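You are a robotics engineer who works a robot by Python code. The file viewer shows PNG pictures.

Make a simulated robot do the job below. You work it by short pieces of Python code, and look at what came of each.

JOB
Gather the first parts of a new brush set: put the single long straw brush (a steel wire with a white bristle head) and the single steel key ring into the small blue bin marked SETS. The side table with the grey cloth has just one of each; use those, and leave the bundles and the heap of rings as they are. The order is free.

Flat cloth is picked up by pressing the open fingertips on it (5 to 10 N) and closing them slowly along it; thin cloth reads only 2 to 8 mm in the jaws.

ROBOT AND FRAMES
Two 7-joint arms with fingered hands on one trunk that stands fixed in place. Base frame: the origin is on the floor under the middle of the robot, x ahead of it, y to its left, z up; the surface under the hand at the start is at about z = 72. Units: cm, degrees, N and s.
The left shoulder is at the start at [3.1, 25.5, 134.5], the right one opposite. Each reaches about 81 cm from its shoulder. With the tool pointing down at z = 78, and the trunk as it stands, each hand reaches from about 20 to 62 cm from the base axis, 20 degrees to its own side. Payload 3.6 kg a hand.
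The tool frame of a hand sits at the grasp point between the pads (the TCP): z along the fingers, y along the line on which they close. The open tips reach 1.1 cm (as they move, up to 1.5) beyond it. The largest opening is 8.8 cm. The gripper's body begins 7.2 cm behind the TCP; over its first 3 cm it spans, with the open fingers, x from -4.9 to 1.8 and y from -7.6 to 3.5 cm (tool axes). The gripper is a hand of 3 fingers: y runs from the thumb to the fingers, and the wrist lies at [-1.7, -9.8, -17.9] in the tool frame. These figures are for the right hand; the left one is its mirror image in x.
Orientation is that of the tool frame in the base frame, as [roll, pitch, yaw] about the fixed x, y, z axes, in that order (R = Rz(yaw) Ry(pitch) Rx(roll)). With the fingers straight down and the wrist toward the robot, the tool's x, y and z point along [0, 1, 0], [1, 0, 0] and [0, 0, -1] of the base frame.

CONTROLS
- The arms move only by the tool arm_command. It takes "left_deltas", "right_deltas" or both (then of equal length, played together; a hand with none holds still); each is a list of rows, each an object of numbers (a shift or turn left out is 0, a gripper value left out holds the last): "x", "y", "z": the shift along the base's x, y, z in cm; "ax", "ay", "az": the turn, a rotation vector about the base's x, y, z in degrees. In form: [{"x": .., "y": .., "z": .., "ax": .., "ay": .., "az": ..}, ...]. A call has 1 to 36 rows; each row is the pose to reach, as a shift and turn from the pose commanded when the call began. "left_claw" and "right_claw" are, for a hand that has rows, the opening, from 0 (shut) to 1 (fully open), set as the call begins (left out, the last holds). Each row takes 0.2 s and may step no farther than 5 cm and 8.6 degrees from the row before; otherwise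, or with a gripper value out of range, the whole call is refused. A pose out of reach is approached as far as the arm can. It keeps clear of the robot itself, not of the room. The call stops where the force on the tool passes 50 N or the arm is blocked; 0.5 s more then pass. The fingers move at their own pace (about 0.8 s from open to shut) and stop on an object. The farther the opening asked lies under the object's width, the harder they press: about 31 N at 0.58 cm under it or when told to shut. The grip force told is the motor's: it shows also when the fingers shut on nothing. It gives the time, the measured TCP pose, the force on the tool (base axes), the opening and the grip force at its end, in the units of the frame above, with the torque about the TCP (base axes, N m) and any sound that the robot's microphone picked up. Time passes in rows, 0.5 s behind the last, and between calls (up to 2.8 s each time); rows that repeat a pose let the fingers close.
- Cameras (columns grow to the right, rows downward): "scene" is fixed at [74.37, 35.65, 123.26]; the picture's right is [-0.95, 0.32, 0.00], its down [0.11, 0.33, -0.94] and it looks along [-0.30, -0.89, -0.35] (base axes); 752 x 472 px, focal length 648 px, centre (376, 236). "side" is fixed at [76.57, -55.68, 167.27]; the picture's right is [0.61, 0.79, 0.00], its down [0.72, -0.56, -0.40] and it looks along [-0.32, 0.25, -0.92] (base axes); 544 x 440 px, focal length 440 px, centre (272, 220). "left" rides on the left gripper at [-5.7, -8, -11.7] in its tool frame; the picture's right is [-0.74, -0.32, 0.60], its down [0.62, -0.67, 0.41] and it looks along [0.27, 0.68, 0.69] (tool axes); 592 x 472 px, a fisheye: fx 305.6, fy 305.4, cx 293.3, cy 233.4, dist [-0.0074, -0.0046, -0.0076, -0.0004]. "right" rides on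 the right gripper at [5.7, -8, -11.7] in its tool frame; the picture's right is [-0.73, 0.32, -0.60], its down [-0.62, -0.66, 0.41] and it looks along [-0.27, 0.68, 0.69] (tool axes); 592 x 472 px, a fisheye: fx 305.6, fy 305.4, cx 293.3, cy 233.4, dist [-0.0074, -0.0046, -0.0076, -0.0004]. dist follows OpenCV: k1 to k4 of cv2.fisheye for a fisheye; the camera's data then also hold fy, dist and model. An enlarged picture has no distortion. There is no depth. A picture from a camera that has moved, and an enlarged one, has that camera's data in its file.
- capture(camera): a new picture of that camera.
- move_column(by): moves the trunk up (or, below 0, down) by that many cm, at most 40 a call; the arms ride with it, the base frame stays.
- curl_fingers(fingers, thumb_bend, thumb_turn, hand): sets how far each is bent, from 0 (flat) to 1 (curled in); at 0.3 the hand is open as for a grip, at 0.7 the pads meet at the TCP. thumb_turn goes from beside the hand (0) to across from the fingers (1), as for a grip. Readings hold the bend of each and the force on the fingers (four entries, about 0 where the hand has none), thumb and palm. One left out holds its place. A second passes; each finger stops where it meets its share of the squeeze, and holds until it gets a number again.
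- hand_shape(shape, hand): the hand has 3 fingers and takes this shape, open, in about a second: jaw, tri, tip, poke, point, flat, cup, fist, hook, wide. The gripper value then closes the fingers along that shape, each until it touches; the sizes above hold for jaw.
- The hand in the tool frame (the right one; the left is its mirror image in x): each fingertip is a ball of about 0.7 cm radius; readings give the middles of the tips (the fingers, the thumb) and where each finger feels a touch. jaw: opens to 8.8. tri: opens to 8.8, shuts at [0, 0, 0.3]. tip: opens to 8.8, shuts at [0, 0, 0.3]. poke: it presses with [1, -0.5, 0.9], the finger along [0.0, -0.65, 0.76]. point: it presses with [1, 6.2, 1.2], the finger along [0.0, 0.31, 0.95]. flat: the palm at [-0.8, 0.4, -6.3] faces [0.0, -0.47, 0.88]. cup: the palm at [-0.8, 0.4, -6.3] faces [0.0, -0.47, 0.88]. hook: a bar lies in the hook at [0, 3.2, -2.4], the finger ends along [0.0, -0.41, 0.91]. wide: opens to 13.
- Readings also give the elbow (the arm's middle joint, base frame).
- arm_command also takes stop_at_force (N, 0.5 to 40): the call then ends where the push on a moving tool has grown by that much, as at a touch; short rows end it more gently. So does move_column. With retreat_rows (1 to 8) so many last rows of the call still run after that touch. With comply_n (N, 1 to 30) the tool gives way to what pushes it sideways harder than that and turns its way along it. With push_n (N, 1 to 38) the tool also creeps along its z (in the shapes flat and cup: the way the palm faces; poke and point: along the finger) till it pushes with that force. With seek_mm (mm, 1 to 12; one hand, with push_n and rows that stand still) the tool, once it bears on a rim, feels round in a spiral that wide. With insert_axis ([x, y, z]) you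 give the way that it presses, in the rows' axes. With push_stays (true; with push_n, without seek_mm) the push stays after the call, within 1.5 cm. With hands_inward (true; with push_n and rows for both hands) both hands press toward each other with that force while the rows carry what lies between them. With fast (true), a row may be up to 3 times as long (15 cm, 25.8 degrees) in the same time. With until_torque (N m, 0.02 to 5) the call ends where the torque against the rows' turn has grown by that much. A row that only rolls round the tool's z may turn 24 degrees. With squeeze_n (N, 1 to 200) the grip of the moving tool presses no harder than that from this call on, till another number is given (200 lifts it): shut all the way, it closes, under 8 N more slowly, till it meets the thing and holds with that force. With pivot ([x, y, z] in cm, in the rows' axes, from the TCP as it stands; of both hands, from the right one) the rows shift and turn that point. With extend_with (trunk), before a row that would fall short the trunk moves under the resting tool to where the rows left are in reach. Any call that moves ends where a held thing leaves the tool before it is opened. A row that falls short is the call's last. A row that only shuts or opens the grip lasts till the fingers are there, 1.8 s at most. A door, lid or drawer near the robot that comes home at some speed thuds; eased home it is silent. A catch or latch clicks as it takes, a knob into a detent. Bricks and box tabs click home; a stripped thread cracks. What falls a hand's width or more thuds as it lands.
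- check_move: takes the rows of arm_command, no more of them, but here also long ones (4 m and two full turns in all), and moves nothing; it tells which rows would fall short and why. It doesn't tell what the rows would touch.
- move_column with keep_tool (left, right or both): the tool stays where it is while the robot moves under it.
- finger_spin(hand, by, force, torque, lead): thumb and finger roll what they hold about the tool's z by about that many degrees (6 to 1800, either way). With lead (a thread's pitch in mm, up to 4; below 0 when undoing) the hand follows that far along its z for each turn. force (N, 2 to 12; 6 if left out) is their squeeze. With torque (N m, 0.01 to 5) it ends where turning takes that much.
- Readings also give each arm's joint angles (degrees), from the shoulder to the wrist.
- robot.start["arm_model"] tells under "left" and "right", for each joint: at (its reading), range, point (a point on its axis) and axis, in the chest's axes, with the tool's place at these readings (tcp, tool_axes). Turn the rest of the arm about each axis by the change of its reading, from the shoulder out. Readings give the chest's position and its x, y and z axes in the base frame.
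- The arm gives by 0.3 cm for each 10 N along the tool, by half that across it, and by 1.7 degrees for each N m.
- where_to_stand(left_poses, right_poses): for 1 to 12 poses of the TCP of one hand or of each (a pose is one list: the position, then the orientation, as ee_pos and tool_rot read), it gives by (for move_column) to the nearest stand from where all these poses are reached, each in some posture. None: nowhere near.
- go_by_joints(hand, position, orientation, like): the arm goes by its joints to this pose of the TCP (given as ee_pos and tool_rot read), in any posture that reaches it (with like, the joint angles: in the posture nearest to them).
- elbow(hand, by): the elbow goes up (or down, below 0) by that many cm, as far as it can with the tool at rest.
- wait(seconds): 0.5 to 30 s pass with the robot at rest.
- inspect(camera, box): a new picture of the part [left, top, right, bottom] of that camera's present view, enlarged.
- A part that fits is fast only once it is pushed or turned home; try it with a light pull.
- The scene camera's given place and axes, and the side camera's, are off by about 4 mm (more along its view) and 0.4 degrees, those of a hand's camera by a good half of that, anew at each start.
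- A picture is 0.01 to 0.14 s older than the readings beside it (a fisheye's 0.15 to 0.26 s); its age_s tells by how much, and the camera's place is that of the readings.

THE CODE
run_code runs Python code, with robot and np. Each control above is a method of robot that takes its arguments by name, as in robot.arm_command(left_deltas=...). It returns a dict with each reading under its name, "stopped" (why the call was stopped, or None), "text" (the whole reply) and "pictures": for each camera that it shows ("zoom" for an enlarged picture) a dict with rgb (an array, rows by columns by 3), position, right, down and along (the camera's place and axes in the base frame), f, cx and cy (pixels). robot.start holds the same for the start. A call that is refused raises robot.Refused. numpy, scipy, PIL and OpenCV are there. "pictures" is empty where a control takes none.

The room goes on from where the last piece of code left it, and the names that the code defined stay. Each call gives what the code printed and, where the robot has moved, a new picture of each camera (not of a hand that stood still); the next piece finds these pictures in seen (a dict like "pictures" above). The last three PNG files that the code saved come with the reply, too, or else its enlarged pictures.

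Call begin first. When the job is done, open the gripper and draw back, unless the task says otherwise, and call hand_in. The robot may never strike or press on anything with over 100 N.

Request:
begin()

```text
The code runs in /workdir/runs/start0.
time_s: 0.0
left_ee_pos: [40.81, -6.46, 108.12]
left_tool_rot: [-179.8, -0.1, 89.9]
left_contact_force: [-0.2, 0.2, -0.1]
left_moment: [0.02, 0.03, -0.02]
left_finger_gap: 8.76
left_grip_force: 0.0
left_shape: jaw
left_bend: [0.3, 0.3, 0.97]
left_finger forces: [0.1, 0.0, 0.0, 0.0, 0.0, 0.1]
left_fingertips: [[-0.95, 5.07, 0.3], [0.99, 5.1, 0.22], [-0.02, -5.18, 0.14]]
left_joint angles: [34.0, -11.0, -53.0, 103.4, -10.9, -109.1, 49.6]
left_elbow: [20.71, 17.31, 109.85]
right_ee_pos: [31.51, -46.98, 107.74]
right_tool_rot: [180.0, 0.0, 90.1]
right_contact_force: [-0.5, 0.3, -0.1]
right_moment: [-0.03, -0.01, -0.01]
right_finger_gap: 8.76
right_grip_force: 0.1
right_shape: jaw
right_bend: [0.3, 0.3, 0.97]
right_finger forces: [0.0, 0.0, 0.1, 0.1, 0.0, 0.0]
right_fingertips: [[0.94, 5.19, 0.36], [-0.97, 5.09, 0.3], [0.06, -5.13, 0.15]]
right_joint angles: [-43.0, 55.1, 44.3, 129.8, 59.2, -64.8, 13.8]
right_elbow: [-6.74, -52.33, 121.6]
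trunk travel left (down, up): [-48.7, 27.0]
chest position: [1.26, -0.17, 134.66]
chest axes: [[0.9996, 0.0002, -0.0289], [-0.0002, 1.0, 0.0016], [0.0289, -0.0016, 0.9996]]
at 0 s; pictures: scene, right, left, side
```

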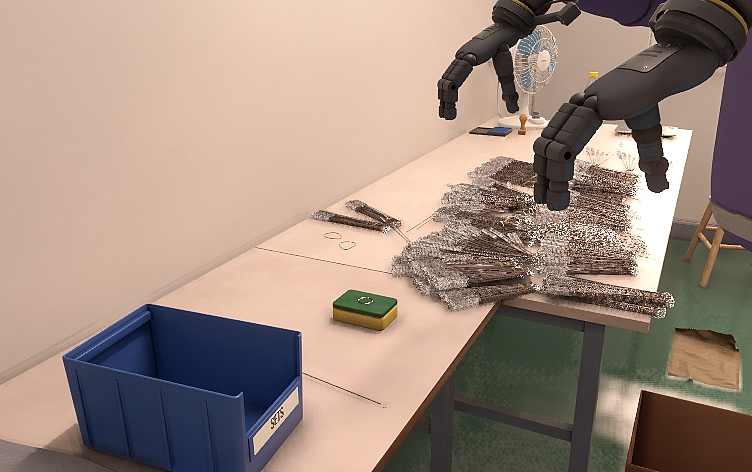

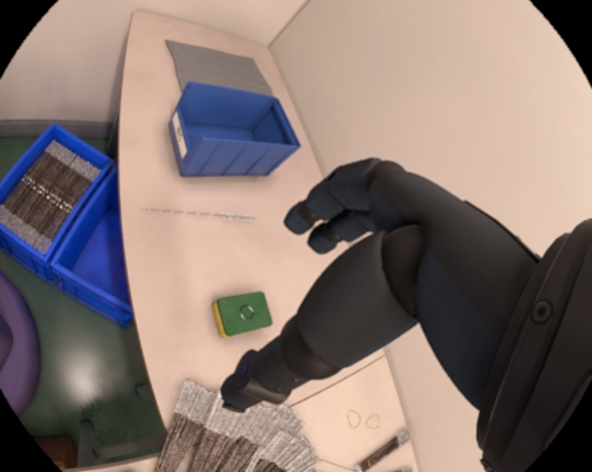

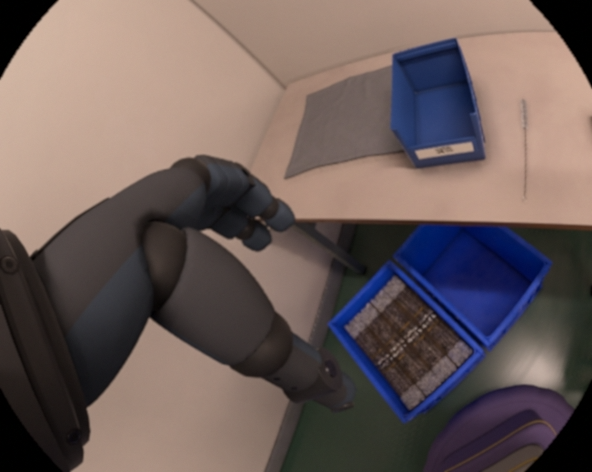

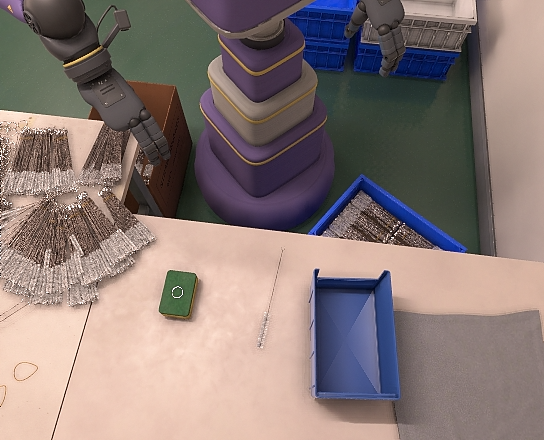

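```python
print(robot.start.keys())
for k,p in robot.start['pictures'].items():
    print(k,{a:b for a,b in p.items() if a!='rgb'})
print(robot.start['arm_model'])
a=robot.inspect(camera='side',box=[140,230,320,370])
b=robot.inspect(camera='scene',box=[290,270,430,420])
c=robot.inspect(camera='side',box=[150,260,210,330])
print(a['text'])
print({k:v for k,v in a['pictures']['zoom'].items() if k!='rgb'})
```

```text
dict_keys(['stopped', 'text', 'time_s', 'left_ee_pos', 'left_tool_rot', 'left_contact_force', 'left_moment', 'left_finger_gap', 'left_grip_force', 'left_shape', 'left_bend', 'left_finger forces', 'left_fingertips', 'left_joint angles', 'left_elbow', 'right_ee_pos', 'right_tool_rot', 'right_contact_force', 'right_moment', 'right_finger_gap', 'right_grip_force', 'right_shape', 'right_bend', 'right_finger forces', 'right_fingertips', 'right_joint angles', 'right_elbow', 'trunk travel left (down, up)', 'chest position', 'chest axes', 'pictures', 'arm_model'])
scene {'position': array([ 74.37,  35.65, 123.26]), 'right': array([-0.949 ,  0.3154,  0.    ]), 'down': array([ 0.1097,  0.3301, -0.9375]), 'along': array([-0.2957, -0.8897, -0.3479]), 'f': 648.4, 'cx': 376.0, 'cy': 236.0, 'age_s': 0.135}
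right {'position': array([ 23.48, -41.27, 119.51]), 'right': array([ 0.3203, -0.7336,  0.5994]), 'down': array([-0.6643, -0.6251, -0.41  ]), 'along': array([ 0.6753, -0.2668, -0.6875]), 'f': 305.6, 'cx': 293.3, 'cy': 233.4, 'fy': 305.4, 'dist': array([-0.0074, -0.0046, -0.0076, -0.0004]), 'model': 'fisheye', 'age_s': 0.211}
left {'position': array([ 32.75, -12.13, 119.54]), 'right': array([-0.3176, -0.7338, -0.6006]), 'down': array([-0.6658,  0.6235, -0.4097]), 'along': array([ 0.6751,  0.2698, -0.6866]), 'f': 305.6, 'cx': 293.3, 'cy': 233.4, 'fy': 305.4, 'dist': array([-0.0074, -0.0046, -0.0076, -0.0004]), 'model': 'fisheye', 'age_s': 0.181}
side {'position': array([ 76.57, -55.68, 167.27]), 'right': array([0.6141, 0.7892, 0.    ]), 'down': array([ 0.7234, -0.5629, -0.3998]), 'along': array([-0.3155,  0.2455, -0.9166]), 'f': 440.5, 'cx': 272.0, 'cy': 220.0, 'age_s': 0.116}
{'left': {'at': [33.96, -11.03, -53.05, 103.4, -10.93, -109.12, 49.56], 'range': [[-66.0, 170.0], [-23.0, 147.0], [-147.0, 147.0], [2.0, 144.0], [-164.0, 164.0], [-115.0, 115.0], [-172.0, 172.0]], 'point': [[1.78, 18.88, 0.05], [1.78, 25.68, 0.04], [6.93, 23.88, -7.57], [20.13, 17.38, -23.97], [24.49, 9.69, -20.06], [29.86, -4.36, -7.52], [33.29, -4.37, -11.81]], 'axis': [[0.0, -1.0, 0.0016], [0.8285, 0.0009, 0.5599], [-0.5496, 0.1928, 0.8129], [-0.7266, -0.5906, -0.3512], [-0.2738, 0.7176, -0.6404], [-0.5939, -0.6499, -0.4743], [-0.6251, 0.0016, 0.7805]], 'slides': [False, False, False, False, False, False, False], 'tcp': [40.16, -6.07, -25.11], 'tool_axes': [[-0.0002, 1.0, -0.0022], [0.9996, 0.0003, 0.0295], [0.0295, -0.0022, -0.9996]]}, 'right': {'at': [-42.97, 55.08, 44.3, 129.75, 59.16, -64.81, 13.75], 'range': [[-66.0, 170.0], [-23.0, 147.0], [-147.0, 147.0], [2.0, 144.0], [-164.0, 164.0], [-115.0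, 115.0], [-172.0, 172.0]], 'point': [[1.78, -18.44, 0.11], [1.78, -25.24, 0.12], [-1.86, -32.92, -3.8], [-7.71, -52.01, -13.12], [1.9, -52.6, -12.19], [20.54, -48.34, -7.96], [23.98, -48.35, -12.25]], 'axis': [[0.0, -1.0, 0.0016], [-0.7328, 0.0011, 0.6804], [-0.3895, -0.8207, -0.4181], [-0.1125, -0.4082, 0.9059], [0.9519, 0.2173, 0.2162], [0.1871, -0.9705, 0.1518], [0.6249, -0.0016, -0.7807]], 'slides': [False, False, False, False, False, False, False], 'tcp': [30.84, -46.71, -25.56], 'tool_axes': [[-0.0016, 1.0, -0.0033], [0.9996, 0.0017, 0.0292], [0.0292, -0.0033, -0.9996]]}}
3.02 times; it has an f, cx and cy of its own
{'position': array([ 76.57, -55.68, 167.27]), 'right': array([0.6141, 0.7892, 0.    ]), 'down': array([ 0.7234, -0.5629, -0.3998]), 'along': array([-0.3155,  0.2455, -0.9166]), 'f': 1331.3, 'cx': 398.9, 'cy': -21.8, 'age_s': 0.116}
at 0 s; pictures: 002_zoom.png, 003_zoom.png, 004_zoom.png
```

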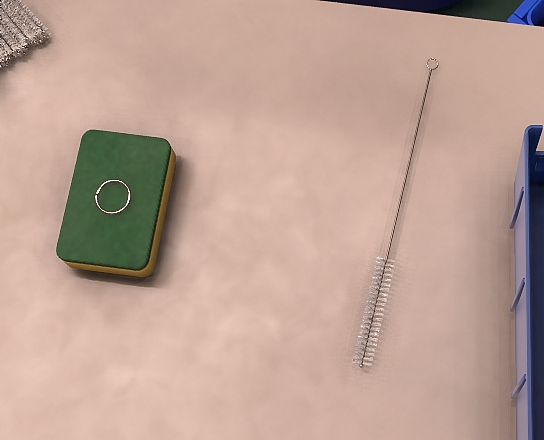

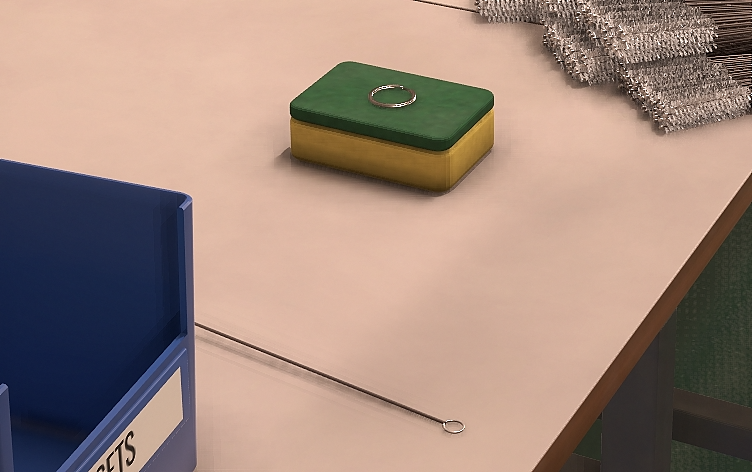

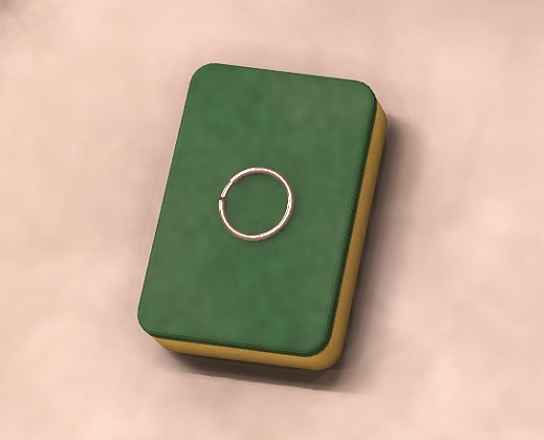

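```python
import cv2
from PIL import Image
from scipy.spatial.transform import Rotation as Rot
def ray(p,u,v):
    if p.get('model')=='fisheye':
        K=np.array([[p['f'],0,p['cx']],[0,p['fy'],p['cy']],[0,0,1]])
        x,y=cv2.fisheye.undistortPoints(np.array([[[u,v]]],float),K,np.array(p['dist']))[0,0]
    else:
        x=(u-p['cx'])/p['f'];y=(v-p['cy'])/p['f']
    d=x*np.array(p['right'])+y*np.array(p['down'])+np.array(p['along'])
    return np.array(p['position']),d/np.linalg.norm(d)
def onz(p,u,v,z):
    o,d=ray(p,u,v);return o+d*(z-o[2])/d[2]
def tri(*obs):
    A=np.zeros((3,3));b=np.zeros(3);rs=[ray(*o) for o in obs]
    for o,d in rs:
        M=np.eye(3)-np.outer(d,d);A+=M;b+=M@o
    x=np.linalg.solve(A,b)
    return x.round(2),[round(float(np.linalg.norm(np.cross(x-o,d))),2) for o,d in rs]
def proj(p,X):
    q=np.array(X,float)-p['position'];q=np.array([q@p['right'],q@p['down'],q@p['along']])
    if p.get('model')=='fisheye':
        r=np.hypot(q[0],q[1]);th=np.arctan2(r,q[2]);k=p['dist']
        td=th*(1+k[0]*th**2+k[1]*th**4+k[2]*th**6+k[3]*th**8)
        return np.array([p['cx']+p['f']*td*q[0]/r,p['cy']+p['fy']*td*q[1]/r])
    return np.array([p['cx']+p['f']*q[0]/q[2],p['cy']+p['f']*q[1]/q[2]])
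A_,B_,C_=[x['pictures']['zoom'] for x in (a,b,c)]
S=robot.start['pictures']
print('ring',tri((C_,256,203),(B_,392.5,96)), tri((C_,256,203),(B_,392.5,96),(S['right'],247,312)))
print('loop',tri((A_,432.5,63.5),(B_,454,426.5)),tri((A_,432.5,63.5),(B_,454,426.5),(S['left'],524.5,198)))
print('tip',tri((A_,361,366),(S['left'],524,99),(S['right'],255,218)))
for z in (72,72.5):
  print(z,'loop',onz(A_,432.5,63.5,z),'headstart',onz(A_,386,258,z),'tip',onz(A_,361,366,z))
print('ring r',onz(C_,219,203,75),onz(C_,294,203,75))
for uv in [(195,60),(380,85),(325,358),(135,330)]: print('sponge',onz(C_,*uv,75))
print('bin', tri((S['side'],316,269),(S['scene'],301,333)),tri((S['side'],388,271),(S['scene'],241,396)),tri((S['side'],313,397),(S['scene'],149,305)),tri((S['side'],399,399),(S['scene'],64,356)))
d=robot.inspect(camera='side',box=[290,250,420,420])
e=robot.inspect(camera='left',box=[380,20,570,220])
f=robot.inspect(camera='right',box=[120,150,300,350])
```

```text
ring (array([ 45.66, -57.16,  75.7 ]), [0.26, 0.26]) (array([ 45.65, -57.08,  75.67]), [0.29, 0.26, 0.14])
loop (array([ 50.77, -32.57,  72.57]), [0.3, 0.3]) (array([ 50.85, -32.58,  72.68]), [0.26, 0.35, 0.13])
tip (array([ 65.28, -50.34,  73.24]), [0.16, 0.25, 0.19])
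72 loop [ 50.92268655 -32.4896393   72.        ] headstart [ 60.44010972 -44.29780371  72.        ] tip [ 65.29501423 -50.23311888  72.        ]
72.5 loop [ 51.05728986 -32.61134792  72.5       ] headstart [ 60.52476329 -44.35754023  72.5       ] tip [ 65.35418808 -50.26170543  72.5       ]
ring r [ 44.93092562 -58.19779945  75.        ] [ 46.49347722 -56.18971327  75.        ]
sponge [ 40.155924   -56.11873804  75.        ]
sponge [ 44.83882232 -51.56223464  75.        ]
sponge [ 51.51425799 -58.26093362  75.        ]
sponge [ 46.85251458 -62.74036592  75.        ]
bin (array([ 61.37, -33.2 ,  84.88]), [0.31, 0.31]) (array([ 70.11, -22.39,  84.76]), [0.46, 0.46]) (array([ 78.82, -48.54,  84.21]), [0.24, 0.24]) (array([ 88.14, -37.02,  84.65]), [0.34, 0.34])
at 0 s; pictures: 005_zoom.png, 006_zoom.png, 007_zoom.png
```

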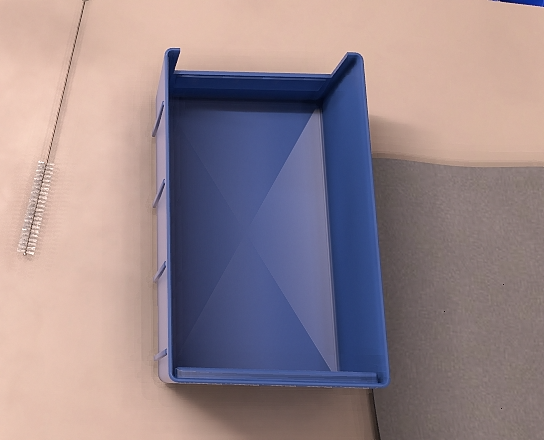

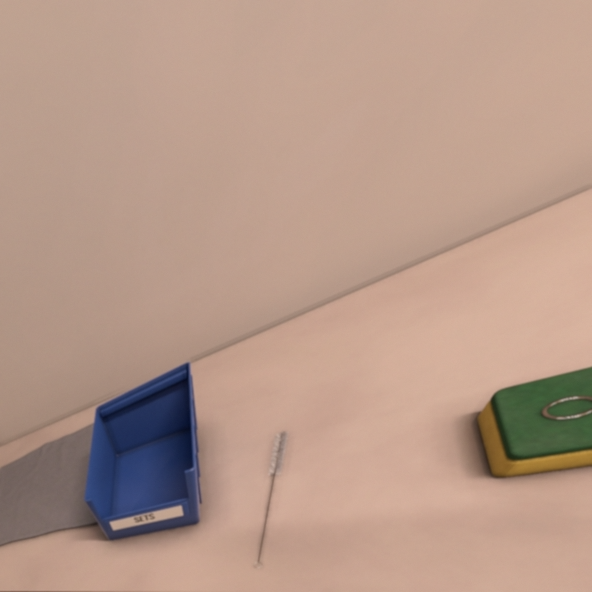

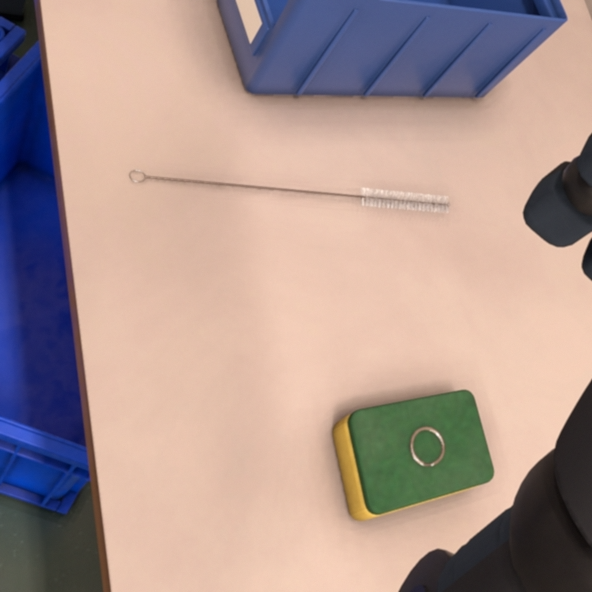

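```python
D_=d['pictures']['zoom']
for n,uv,z in [('floor fl',(176,100),72.8),('floor fr',(322,104),72.8),('floor mid',(246,236),72.8),('floor br',(337,368),72.8),('top fl',(166,52),84.6),('top fr',(362,55),84.6),('top bl',(170,381),84.6),('top br',(388,385),84.6),('lip l',(176,72),79),('lip r',(333,75),79)]:
    print(n,onz(D_,*uv,z).round(1))
print('lip',tri((D_,176,72),(B_,187,338)))
def Rdown(yang,tilt=0,roll=0):
    # tool y heading yang (deg); tilt: rotate about tool x ; roll about tool y
    a=np.radians(yang);y=np.array([np.cos(a),np.sin(a),0]);z=np.array([0,0,-1.]);x=np.cross(y,z)
    return np.c_[x,y,z]@Rot.from_euler('x',tilt,degrees=True).as_matrix()@Rot.from_euler('y',roll,degrees=True).as_matrix()
def rpy(R): return list(Rot.from_matrix(R).as_euler('xyz',degrees=True).round(2))
def pose(p,R): return [float(v) for v in list(p)+rpy(R)]
tests={'ring0':([45.7,-57.1,76.5],Rdown(0)),'ring-40':([45.7,-57.1,76.5],Rdown(-40)),'head':([61.5,-45.6,73.5],Rdown(39)),'wire':([59,-42.6,73.5],Rdown(39)),
'bin0':([70,-32,78],Rdown(0)),'bin-41':([70,-32,78],Rdown(-41)),'bin39':([74.6,-35.3,80],Rdown(39)),'bin20':([74.6,-35.3,80],Rdown(20))}
for k,(p,R) in tests.items():
    for h in('right','left'):
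        r=robot.where_to_stand(**{h+'_poses':[pose(p,R)]})
        print(k,h,r['text'])
```

```text
floor fl [ 63.2 -32.5  72.8]
floor fr [ 71.  -23.   72.8]
floor mid [ 75.2 -35.3  72.8]
floor br [ 87.  -36.4  72.8]
top fl [ 61.6 -33.6  84.6]
top fr [ 70.8 -22.1  84.6]
top bl [ 79.3 -48.2  84.6]
top br [ 88.5 -36.8  84.6]
lip l [ 62.3 -32.6  79. ]
lip r [ 70.2 -22.8  79. ]
lip (array([ 61.94, -32.55,  79.14]), [0.38, 0.38])
ring0 right by: -20.0
ring0 left by: None
ring-40 right by: -20.0
ring-40 left by: None
head right by: -40.0
head left by: None
wire right by: -40.0
wire left by: None
bin0 right by: -40.0
bin0 left by: None
bin-41 right by: -40.0
bin-41 left by: None
bin39 right by: -40.0
bin39 left by: None
bin20 right by: -40.0
bin20 left by: None
at 0 s; pictures: scene, side
```

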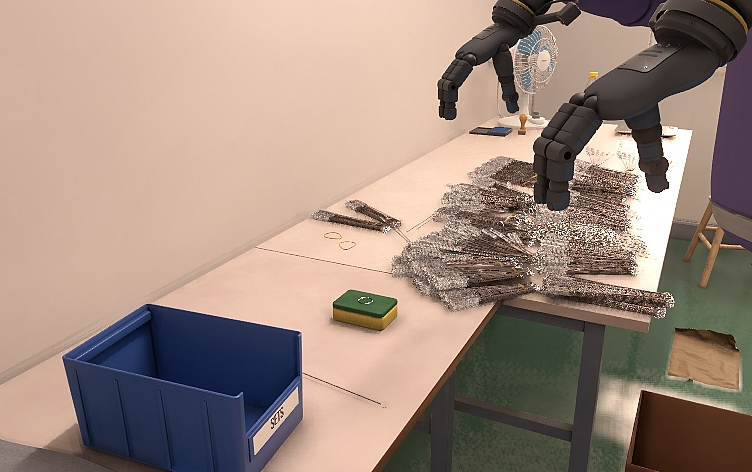

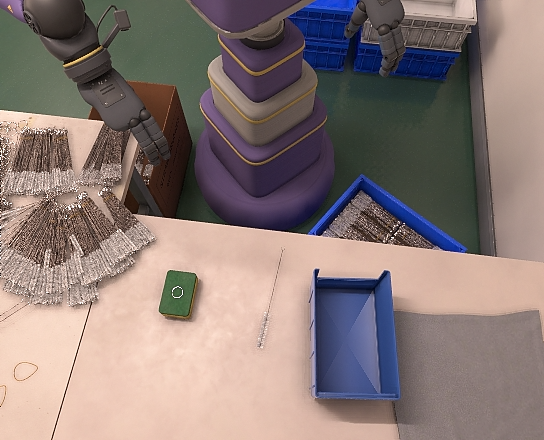

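```python
def show(r,h='right'):
    print('stopped',r['stopped'],'t',r['time_s'])
    for k in ('ee_pos','tool_rot','contact_force','moment','finger_gap','grip_force','bend','finger forces','fingertips','joint angles','elbow'):
        print(' ',k,r.get(h+'_'+k))
    ex=[l for l in r['text'].split('\n') if not l.startswith(('left_','right_','time_s'))]
    print(' ',ex)
print('wall',onz(S['side'],480,170,0),onz(S['side'],497,255,0))
print('table edge',onz(S['side'],140,216,72.5),onz(S['side'],540,262,72.5))
r=robot.move_column(by=-20,keep_tool='both');print(r['text'])
```

```text
wall [55.90384279 75.26958811  0.        ] [86.38535115 50.83139983  0.        ]
table edge [ 24.03579743 -54.21426468  72.5       ] [89.18571814 11.02379408 72.5       ]
time_s: 1.2
left_ee_pos: [40.82, -6.47, 108.14]
left_tool_rot: [-179.8, -0.1, 89.9]
left_contact_force: [-0.1, 1.1, 1.0]
left_moment: [0.01, 0.04, 0.03]
left_finger_gap: 8.76
left_grip_force: 0.0
left_shape: jaw
left_bend: [0.3, 0.3, 0.97]
left_finger forces: [0.0, 0.1, 0.0, 0.1, 0.0, 0.0]
left_fingertips: [[-0.95, 5.07, 0.3], [0.99, 5.1, 0.22], [-0.02, -5.18, 0.14]]
left_joint angles: [36.9, -12.9, -51.9, 105.2, -10.5, -113.8, 48.2]
left_elbow: [21.84, 16.45, 108.14]
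left hand out of reach, approached as far as the arm can: row 1
right_ee_pos: [31.36, -47.14, 107.85]
right_tool_rot: [180.0, 0.0, 90.1]
right_contact_force: [0.1, 1.0, 0.2]
right_moment: [0.03, 0.02, 0.0]
right_finger_gap: 8.76
right_grip_force: 0.1
right_shape: jaw
right_bend: [0.3, 0.3, 0.97]
right_finger forces: [0.1, 0.0, 0.0, 0.0, 0.0, 0.1]
right_fingertips: [[0.94, 5.19, 0.36], [-0.97, 5.09, 0.3], [0.06, -5.13, 0.15]]
right_joint angles: [-42.7, 55.8, 50.1, 131.7, 63.2, -69.3, 14.0]
right_elbow: [-6.37, -52.62, 119.34]
trunk travel left (down, up): [-45.7, 30.0]
chest position: [1.53, -0.18, 131.76]
chest axes: [[0.9993, 0.0001, -0.0384], [0.0, 1.0, 0.0016], [0.0384, -0.0016, 0.9993]]
at 1 s; pictures: scene, side
```

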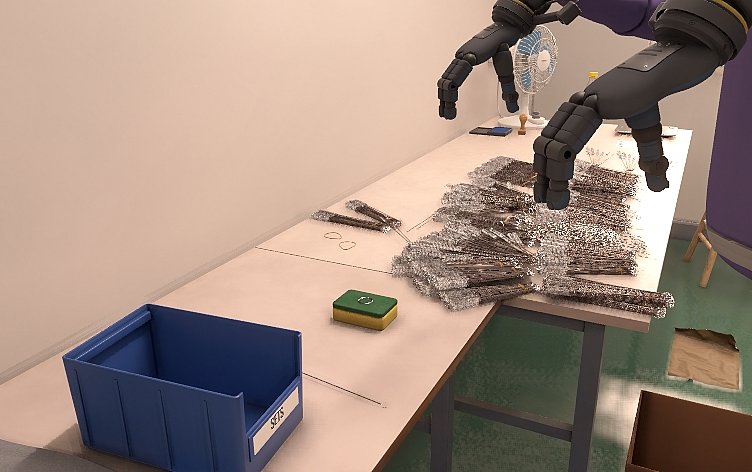

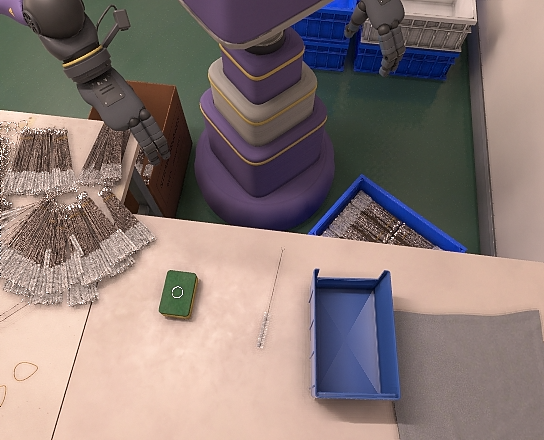

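```python
last=r
def cur(h='right'):
    return np.array(last[h+'_ee_pos']),Rot.from_euler('xyz',last[h+'_tool_rot'],degrees=True).as_matrix()
def rows_to(p,R=None,h='right',step=3.0,astep=6.0,hold=0):
    p0,R0=cur(h)
    dp=np.array(p,float)-p0
    rv=np.zeros(3) if R is None else Rot.from_matrix(R@R0.T).as_rotvec(degrees=True)
    n=int(max(1,np.ceil(np.linalg.norm(dp)/step),np.ceil(np.linalg.norm(rv)/astep)))
    n=min(n,36-hold)
    rows=[dict(zip(('x','y','z','ax','ay','az'),[float(v) for v in np.r_[dp,rv]*(i/n)])) for i in range(1,n+1)]
    return rows+[rows[-1]]*hold
def go(p,R=None,h='right',step=3.0,astep=6.0,hold=0,claw=None,**kw):
    global last
    args={h+'_deltas':rows_to(p,R,h,step,astep,hold)}
    if claw is not None: args[h+'_claw']=claw
    last=robot.arm_command(**args,**kw);return last
def chk(p,R=None,h='right'):
    print(robot.check_move(**{h+'_deltas':rows_to(p,R,h)})['text'])
chk([42,22,108],h='left');chk([44,-54,108],Rdown(-10))
r=go([42,22,108],h='left');show(r,'left')
r=go([44,-54,108],Rdown(-10));show(r)
last=r=robot.move_column(by=-17);show(r);show(r,'left')
```

```text
every row is in reach
left fingertips at the last pose, as now bent (base frame): [[47.0, 21.2, 107.8], [47.0, 23.2, 107.8], [36.8, 22.2, 108.0]]
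every row is in reach
right fingertips at the last pose, as now bent (base frame): [[49.3, -53.7, 107.8], [48.9, -55.7, 107.8], [39.0, -52.9, 108.0]]
stopped None t 4.2
  ee_pos [42.0, 22.03, 108.09]
  tool_rot [-179.8, -0.1, 89.9]
  contact_force [0.8, 0.2, -0.2]
  moment [0.03, -0.01, -0.02]
  finger_gap 8.76
  grip_force 0.0
  bend [0.3, 0.3, 0.97]
  finger forces [0.0, 0.0, 0.1, 0.0, 0.0, 0.0]
  fingertips [[-0.95, 5.07, 0.3], [0.99, 5.1, 0.22], [-0.02, -5.18, 0.14]]
  joint angles [22.2, 19.0, -14.4, 133.6, 14.2, -111.4, 25.1]
  elbow [16.28, 35.0, 104.58]
  ["left joints allow a turn about the tool's z of: [240.0, -10.0]", 'trunk travel left (down, up): [-45.7, 30.0]', 'chest position: [1.65, -0.08, 131.58]', 'chest axes: [[0.9992, 0.0001, -0.039], [0.0, 1.0, 0.0008], [0.039, -0.0008, 0.9992]]']
stopped None t 6.3
  ee_pos [44.11, -53.81, 108.27]
  tool_rot [-179.7, 0.2, 79.9]
  contact_force [-0.5, -0.5, 0.2]
  moment [-0.01, -0.01, -0.02]
  finger_gap 8.76
  grip_force 0.1
  bend [0.3, 0.3, 0.97]
  finger forces [0.0, 0.1, 0.0, 0.0, 0.0, 0.1]
  fingertips [[0.94, 5.19, 0.36], [-0.97, 5.09, 0.3], [0.06, -5.13, 0.15]]
  joint angles [-28.1, 86.5, 23.5, 103.4, 68.4, -50.7, 28.8]
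  elbow [5.47, -56.83, 129.6]
  ["right joints allow a turn about the tool's z of: [160.0, -100.0]", 'trunk travel left (down, up): [-45.7, 30.0]', 'chest position: [1.7, -0.11, 131.57]', 'chest axes: [[0.9992, 0.0001, -0.0394], [-0.0001, 1.0, 0.001], [0.0394, -0.001, 0.9992]]']
stopped None t 9.6
  ee_pos [44.09, -53.8, 91.11]
  tool_rot [-179.7, 0.2, 79.9]
  contact_force [0.4, -0.5, 0.6]
  moment [0.01, 0.02, 0.01]
  finger_gap 8.76
  grip_force 0.0
  bend [0.3, 0.3, 0.97]
  finger forces [0.0, 0.0, 0.0, 0.0, 0.0, 0.0]
  fingertips [[0.94, 5.19, 0.36], [-0.97, 5.09, 0.3], [0.06, -5.13, 0.15]]
  joint angles [-10.7, 64.7, 29.8, 110.4, 59.2, -71.0, 17.2]
  elbow [5.99, -54.3, 102.2]
  ['trunk travel left (down, up): [-28.7, 47.0]', 'chest position: [5.74, -0.1, 114.52]', 'chest axes: [[0.9898, 0.0001, -0.1424], [0.0, 1.0, 0.0009], [0.1424, -0.0009, 0.9898]]']
stopped None t 9.6
  ee_pos [41.79, 21.99, 91.04]
  tool_rot [-179.8, -0.1, 89.9]
  contact_force [0.0, 0.4, -0.3]
  moment [0.07, 0.0, 0.02]
  finger_gap 8.76
  grip_force 0.0
  bend [0.3, 0.3, 0.97]
  finger forces [0.0, 0.0, 0.0, 0.0, 0.0, 0.0]
  fingertips [[-0.95, 5.07, 0.3], [0.99, 5.1, 0.22], [-0.02, -5.18, 0.14]]
  joint angles [23.1, 19.0, -13.2, 142.1, 13.3, -115.2, 25.4]
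  elbow [17.84, 34.94, 86.53]
  ['trunk travel left (down, up): [-28.7, 47.0]', 'chest position: [5.74, -0.1, 114.52]', 'chest axes: [[0.9898, 0.0001, -0.1424], [0.0, 1.0, 0.0009], [0.1424, -0.0009, 0.9898]]']
at 10 s; pictures: scene, right, left, side
```

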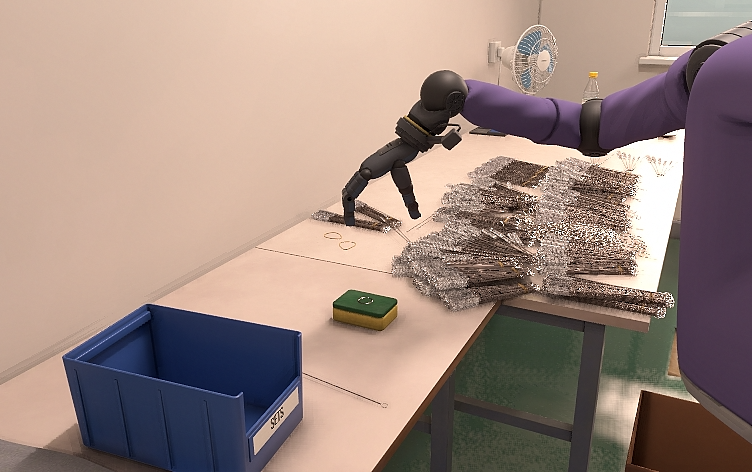

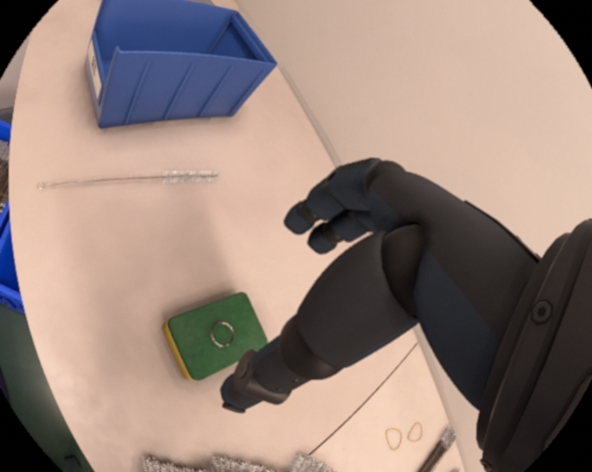

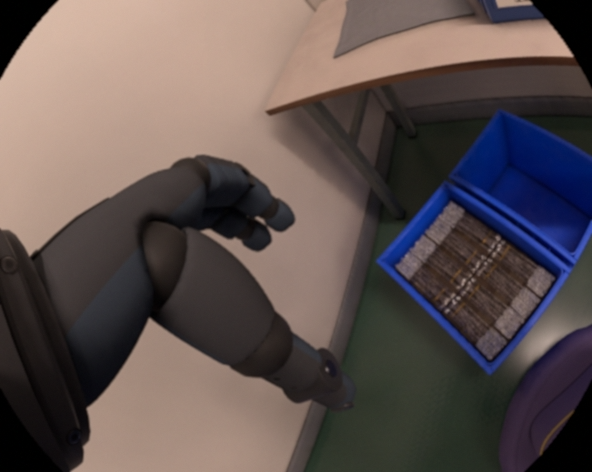

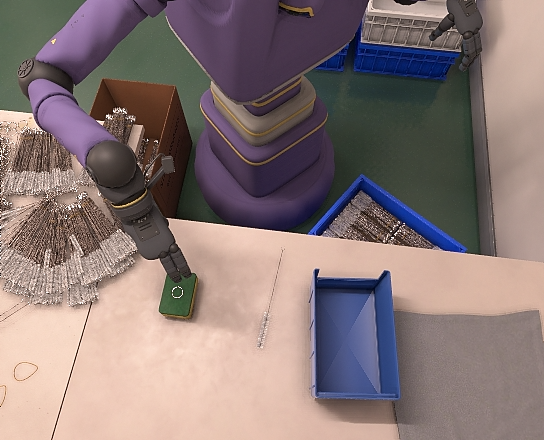

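```python
P1=seen['right']
z1=robot.inspect(camera='right',box=[150,270,290,400])['pictures']['zoom']
Image.fromarray(z1['rgb']).save('z1.png')
ims=[]
for sh in ('jaw','tri','tip'):
    last=robot.hand_shape(shape=sh,hand='right');print(sh,last['right_fingertips'],last['right_bend'])
    for cl in (0.4,0.25,0.0):
        last=robot.arm_command(right_deltas=[{}]*3,right_claw=cl,squeeze_n=6)
        print('  ',cl,last['right_finger_gap'],last['right_fingertips'],last['right_bend'],last['right_grip_force'])
    q=robot.inspect(camera='right',box=[200,210,360,370])['pictures']['zoom']
    uv=proj(seen['scene'],np.array(last['right_ee_pos'])+[0,0,3])
    s=robot.inspect(camera='scene',box=[int(uv[0]-50),int(uv[1]-45),int(uv[0]+50),int(uv[1]+35)])['pictures']['zoom']
    ims.append((q['rgb'],s['rgb']))
Image.fromarray(np.hstack([i[0] for i in ims])).save('h1.png')
Image.fromarray(np.hstack([i[1] for i in ims])).save('h2.png')
```

```text
jaw [[0.94, 5.19, 0.36], [-0.97, 5.09, 0.3], [0.06, -5.13, 0.15]] [0.3, 0.3, 0.97]
   0.4 3.55 [[0.97, 2.43, 0.31], [-0.99, 2.55, 0.27], [0.07, -2.51, 0.14]] [0.54, 0.53, 1.0] 0.0
   0.25 2.19 [[1.01, 1.79, 0.24], [-1.03, 1.77, 0.24], [-0.08, -1.95, 0.28]] [0.6, 0.6, 1.0] 0.2
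   0.0 0.0 [[1.01, 0.5, 0.32], [-1.05, 0.48, 0.33], [0.04, -0.37, 0.24]] [0.71, 0.7, 1.0] 5.8
tri [[1.03, 4.9, 0.4], [-0.94, 4.94, 0.37], [0.02, -4.49, 0.33]] [0.32, 0.33, 0.98]
   0.4 3.54 [[1.02, 2.43, 0.31], [-1.11, 2.46, 0.26], [-0.01, -2.5, 0.14]] [0.55, 0.53, 1.0] 0.0
   0.25 2.17 [[1.06, 1.8, 0.35], [-1.0, 1.82, 0.28], [-0.02, -1.8, 0.22]] [0.61, 0.59, 1.0] 0.0
   0.0 0.0 [[1.01, 0.39, 0.29], [-1.03, 0.43, 0.37], [0.0, -0.39, 0.16]] [0.72, 0.7, 1.0] 6.5
tip [[1.0, 4.8, 0.5], [-1.12, 4.78, 0.44], [-0.05, -4.77, 0.14]] [0.32, 0.34, 0.98]
   0.4 3.54 [[1.05, 2.54, 0.35], [-1.03, 2.46, 0.24], [-0.02, -2.56, 0.25]] [0.54, 0.54, 1.0] 0.1
   0.25 2.03 [[0.99, 1.76, 0.47], [-0.93, 1.82, 0.4], [0.02, -1.87, 0.19]] [0.6, 0.61, 1.0] 0.0
   0.0 0.02 [[0.98, 0.31, 0.27], [-1.05, 0.31, 0.24], [0.02, -0.58, 0.14]] [0.72, 0.7, 1.0] 6.3
at 28 s; pictures: scene, right, side, z1.png, h1.png
```

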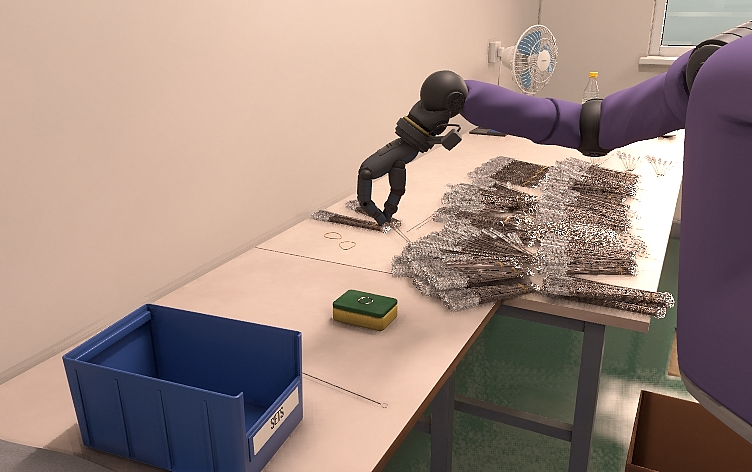

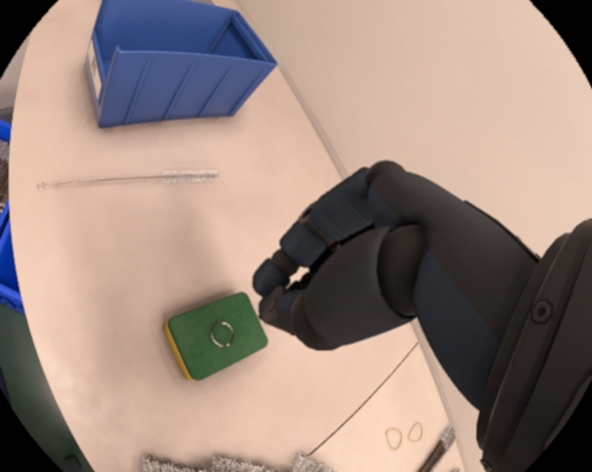

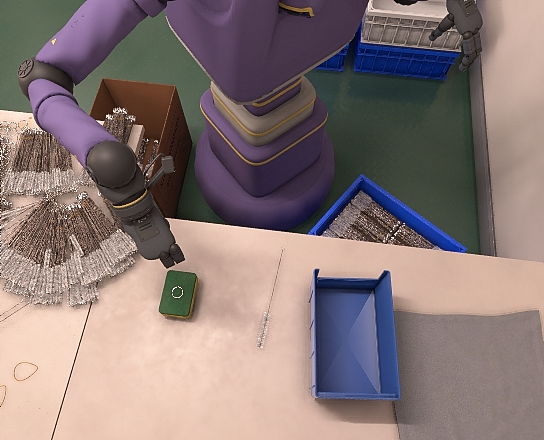

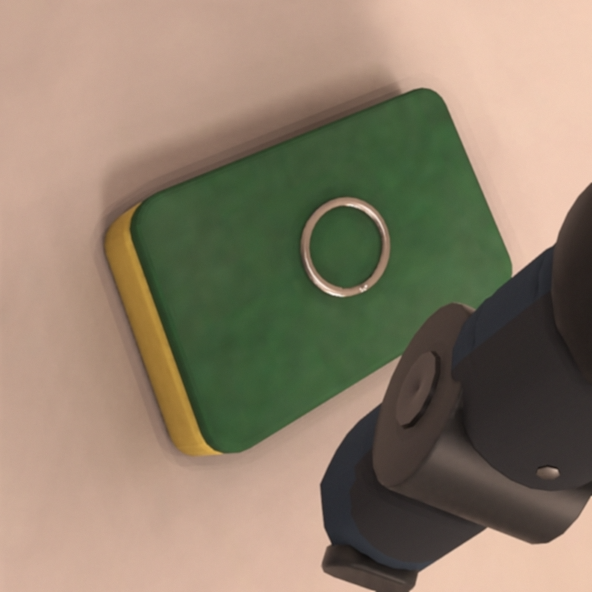

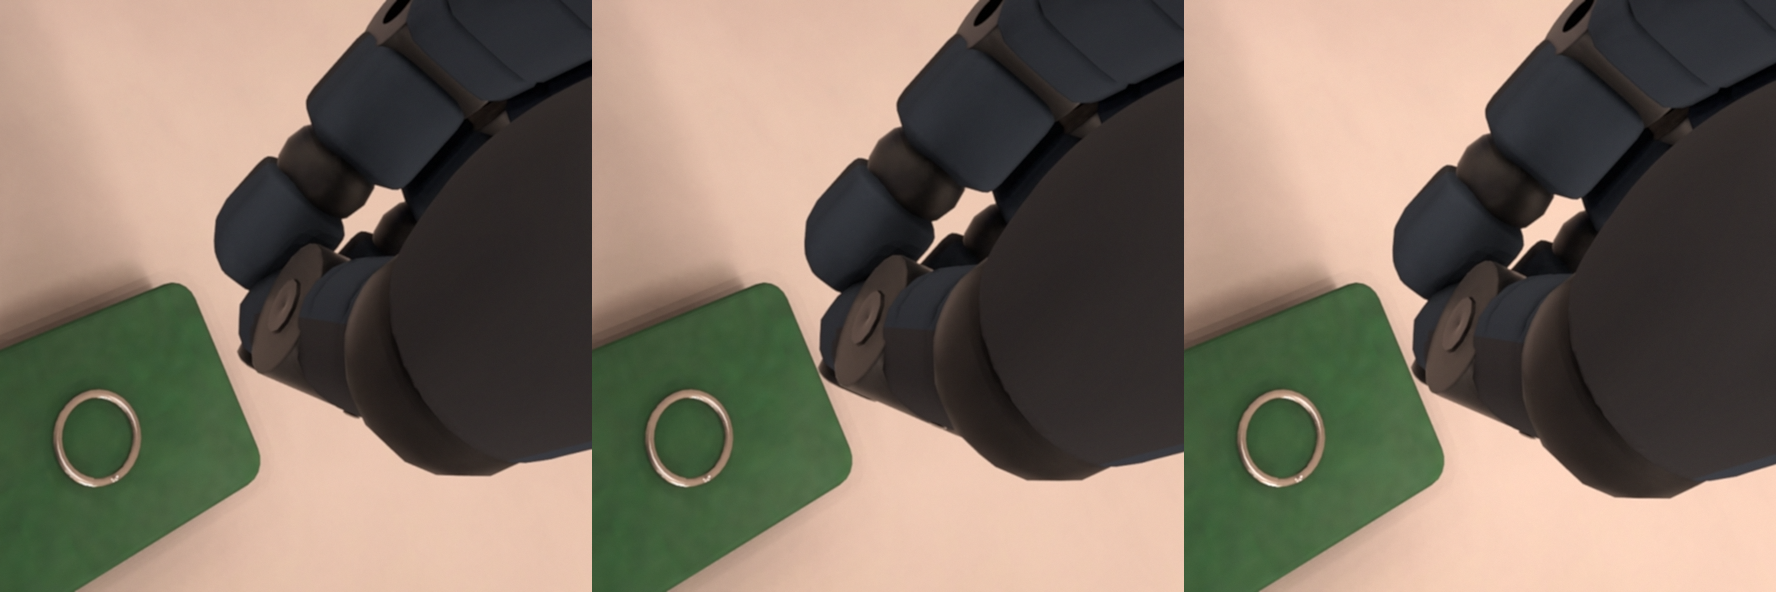

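View /workdir/runs/start0/h2.png

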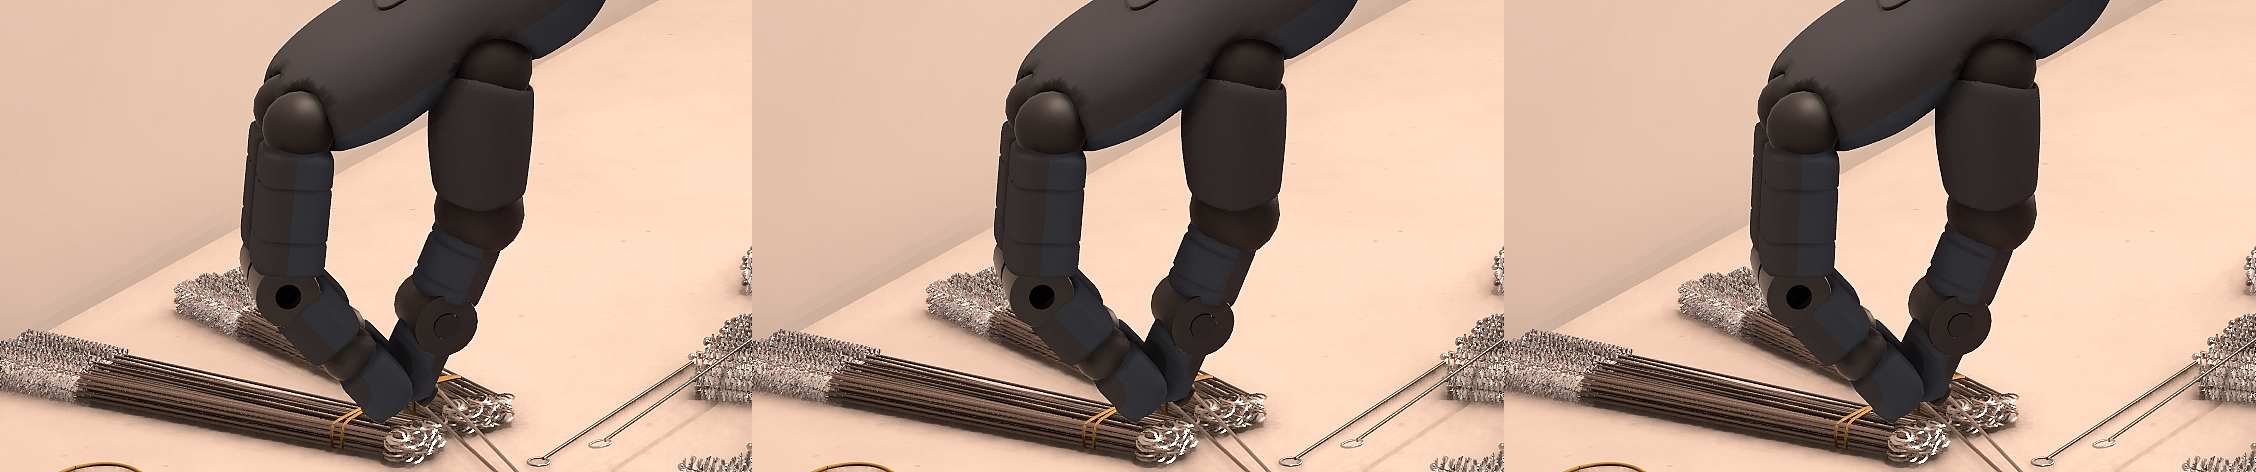

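```python
print('ring',tri((z1,346,246),(C_,256,203),(B_,392.5,96)), onz(z1,346,246,75.7))
print('ring dia',np.linalg.norm(onz(z1,301,246,75.7)-onz(z1,391,246,75.7)),np.linalg.norm(onz(z1,346,197,75.7)-onz(z1,346,297,75.7)))
last=robot.hand_shape(shape='jaw',hand='right')
chk([45.7,-57.1,76],Rdown(-10));chk([45.7,-57.1,76],Rdown(-43))
r=go([45.7,-57.1,81],Rdown(-20),claw=0.45);show(r)
def zoom(cam,X,w,name=None,h=None):
    p=robot.capture(camera=cam)['pictures'][cam]
    uv=proj(p,X);H,W=p['rgb'].shape[:2]
    h=h or w*H/W
    x0=int(np.clip(uv[0]-w/2,0,W-w));y0=int(np.clip(uv[1]-h/2,0,H-h))
    z=robot.inspect(camera=cam,box=[x0,y0,int(x0+w),int(y0+h)])['pictures']['zoom']
    if name: Image.fromarray(z['rgb']).save(name)
    return z
z2=zoom('right',[45.7,-57.1,77],170,'z2.png',170)
z3=zoom('scene',[45.7,-57.1,79],110,'z3.png')
```

```text
ring (array([ 45.61, -57.13,  75.63]), [0.13, 0.3, 0.25]) [ 45.48909969 -56.99425078  75.7       ]
ring dia 2.5566122737678505 2.5377316455358168
every row is in reach
right fingertips at the last pose, as now bent (base frame): [[50.7, -57.0, 75.7], [50.3, -59.0, 75.7], [40.8, -56.3, 75.8]]
every row is in reach
right fingertips at the last pose, as now bent (base frame): [[49.9, -59.7, 75.7], [48.6, -61.2, 75.7], [42.1, -53.8, 75.8]]
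stopped None t 30.3
  ee_pos [45.66, -57.1, 81.15]
  tool_rot [179.8, -0.1, 70.3]
  contact_force [0.2, -0.1, -0.2]
  moment [0.04, 0.01, 0.01]
  finger_gap 3.97
  grip_force 0.1
  bend [0.52, 0.53, 1.0]
  finger forces [0.0, 0.0, 0.0, 0.0, 0.1, 0.1]
  fingertips [[1.01, 2.76, 0.42], [-0.99, 2.77, 0.35], [-0.04, -2.83, 0.29]]
  joint angles [-4.5, 58.8, 14.5, 98.1, 46.5, -59.0, 22.6]
  elbow [6.84, -52.36, 98.78]
  ["right joints allow a turn about the tool's z of: [90.0, -120.0]", 'trunk travel left (down, up): [-28.7, 47.0]', 'chest position: [5.75, -0.11, 114.52]', 'chest axes: [[0.9898, 0.0001, -0.1425], [0.0, 1.0, 0.0009], [0.1425, -0.0009, 0.9898]]']
at 30 s; pictures: scene, right, side, z2.png, z3.png
```

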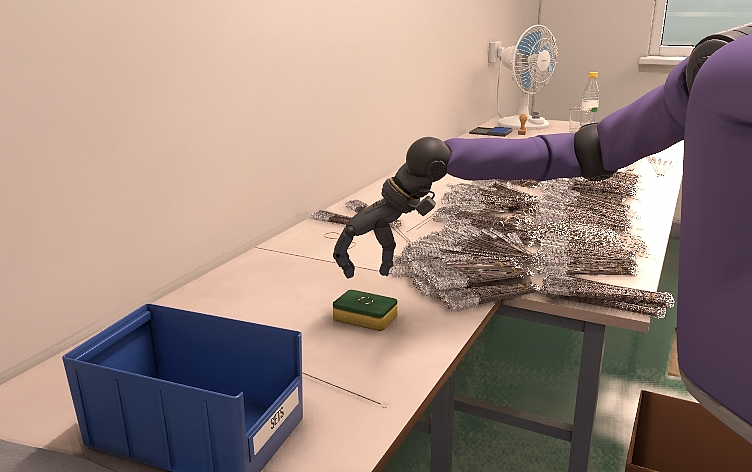

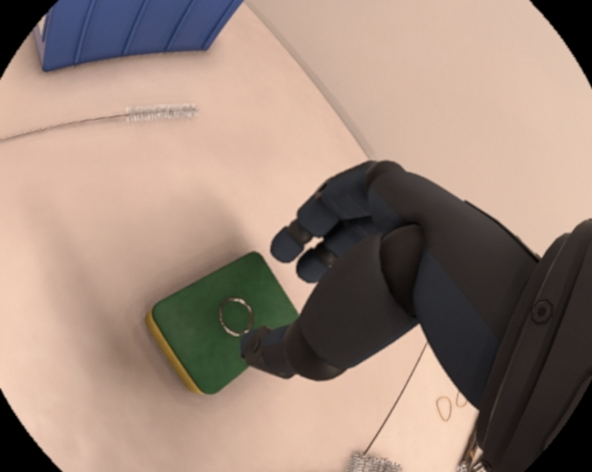

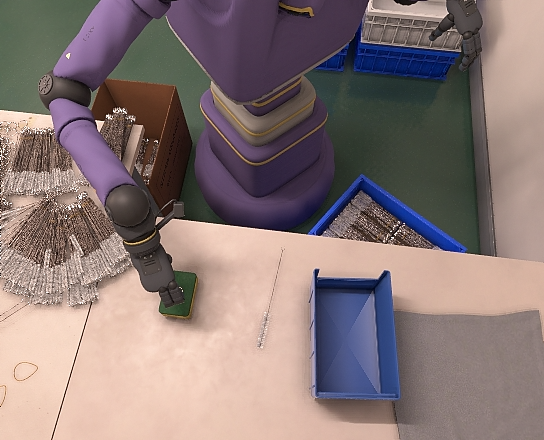

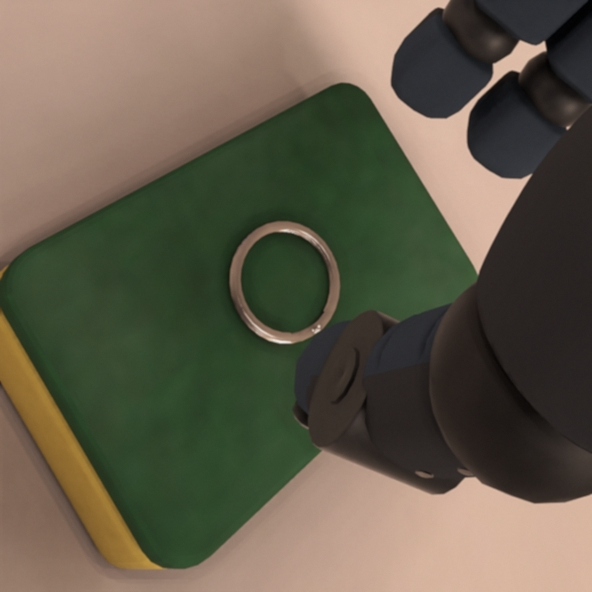

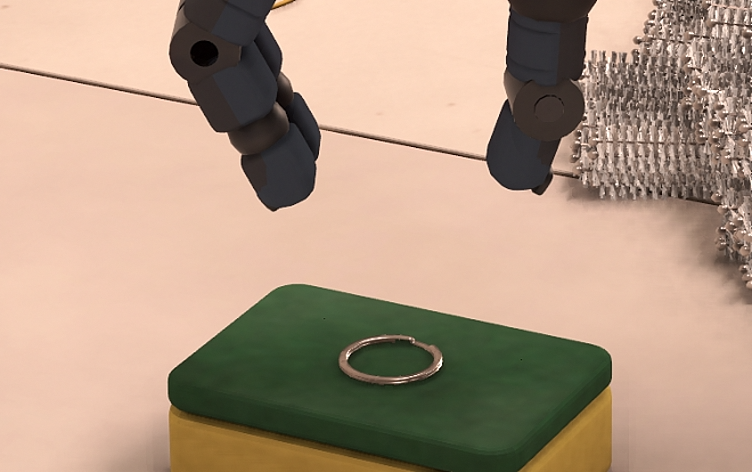

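```python
print(tri((z1,346,246),(z2,285,282),(z3,391,359),(C_,256,203)), tri((z1,346,246),(z2,285,282)), onz(z2,285,282,75.7))
def tips(r=None):
    r=r or last
    R=Rot.from_euler('xyz',r['right_tool_rot'],degrees=True).as_matrix()
    return np.array(r['right_ee_pos'])+np.array(r['right_fingertips'])@R.T
for t in tips(): print(t.round(2),proj(z3,t).round(),proj(z2,t).round())
r=go([45.6,-57.05,77.6],Rdown(-20),step=1.5,hold=2);show(r)
z2b=zoom('right',[45.7,-57.1,76],170,'z2.png',170)
z3b=zoom('scene',[45.7,-57.1,77],90,'z3.png')
```

```text
(array([ 45.59, -57.11,  75.59]), [0.09, 0.1, 0.25, 0.31]) (array([ 45.61, -57.14,  75.31]), [0.0, 0.0]) [ 45.48735607 -56.95847057  75.7       ]
[ 48.6  -57.08  80.74] [262. 190.] [442.  60.]
[ 47.94 -58.97  80.81] [267. 153.] [521. 122.]
[ 42.98 -56.18  80.85] [499. 170.] [374. 362.]
stopped None t 31.4
  ee_pos [45.56, -57.07, 77.61]
  tool_rot [180.0, -0.1, 69.7]
  contact_force [-0.7, -0.2, 0.3]
  moment [-0.01, 0.01, 0.0]
  finger_gap 3.97
  grip_force 0.0
  bend [0.52, 0.53, 1.0]
  finger forces [0.1, 0.0, 0.0, 0.1, 0.0, 0.0]
  fingertips [[0.99, 2.74, 0.37], [-1.06, 2.69, 0.35], [-0.04, -2.83, 0.29]]
  joint angles [-3.3, 55.9, 11.0, 94.5, 43.7, -55.2, 21.9]
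  elbow [6.96, -51.47, 97.09]
  ["right joints allow a turn about the tool's z of: [160.0, -110.0]", 'trunk travel left (down, up): [-28.7, 47.0]', 'chest position: [5.74, -0.1, 114.52]', 'chest axes: [[0.9898, 0.0001, -0.1425], [0.0, 1.0, 0.0009], [0.1425, -0.0009, 0.9898]]']
at 31 s; pictures: scene, right, side, z2.png, z3.png
```

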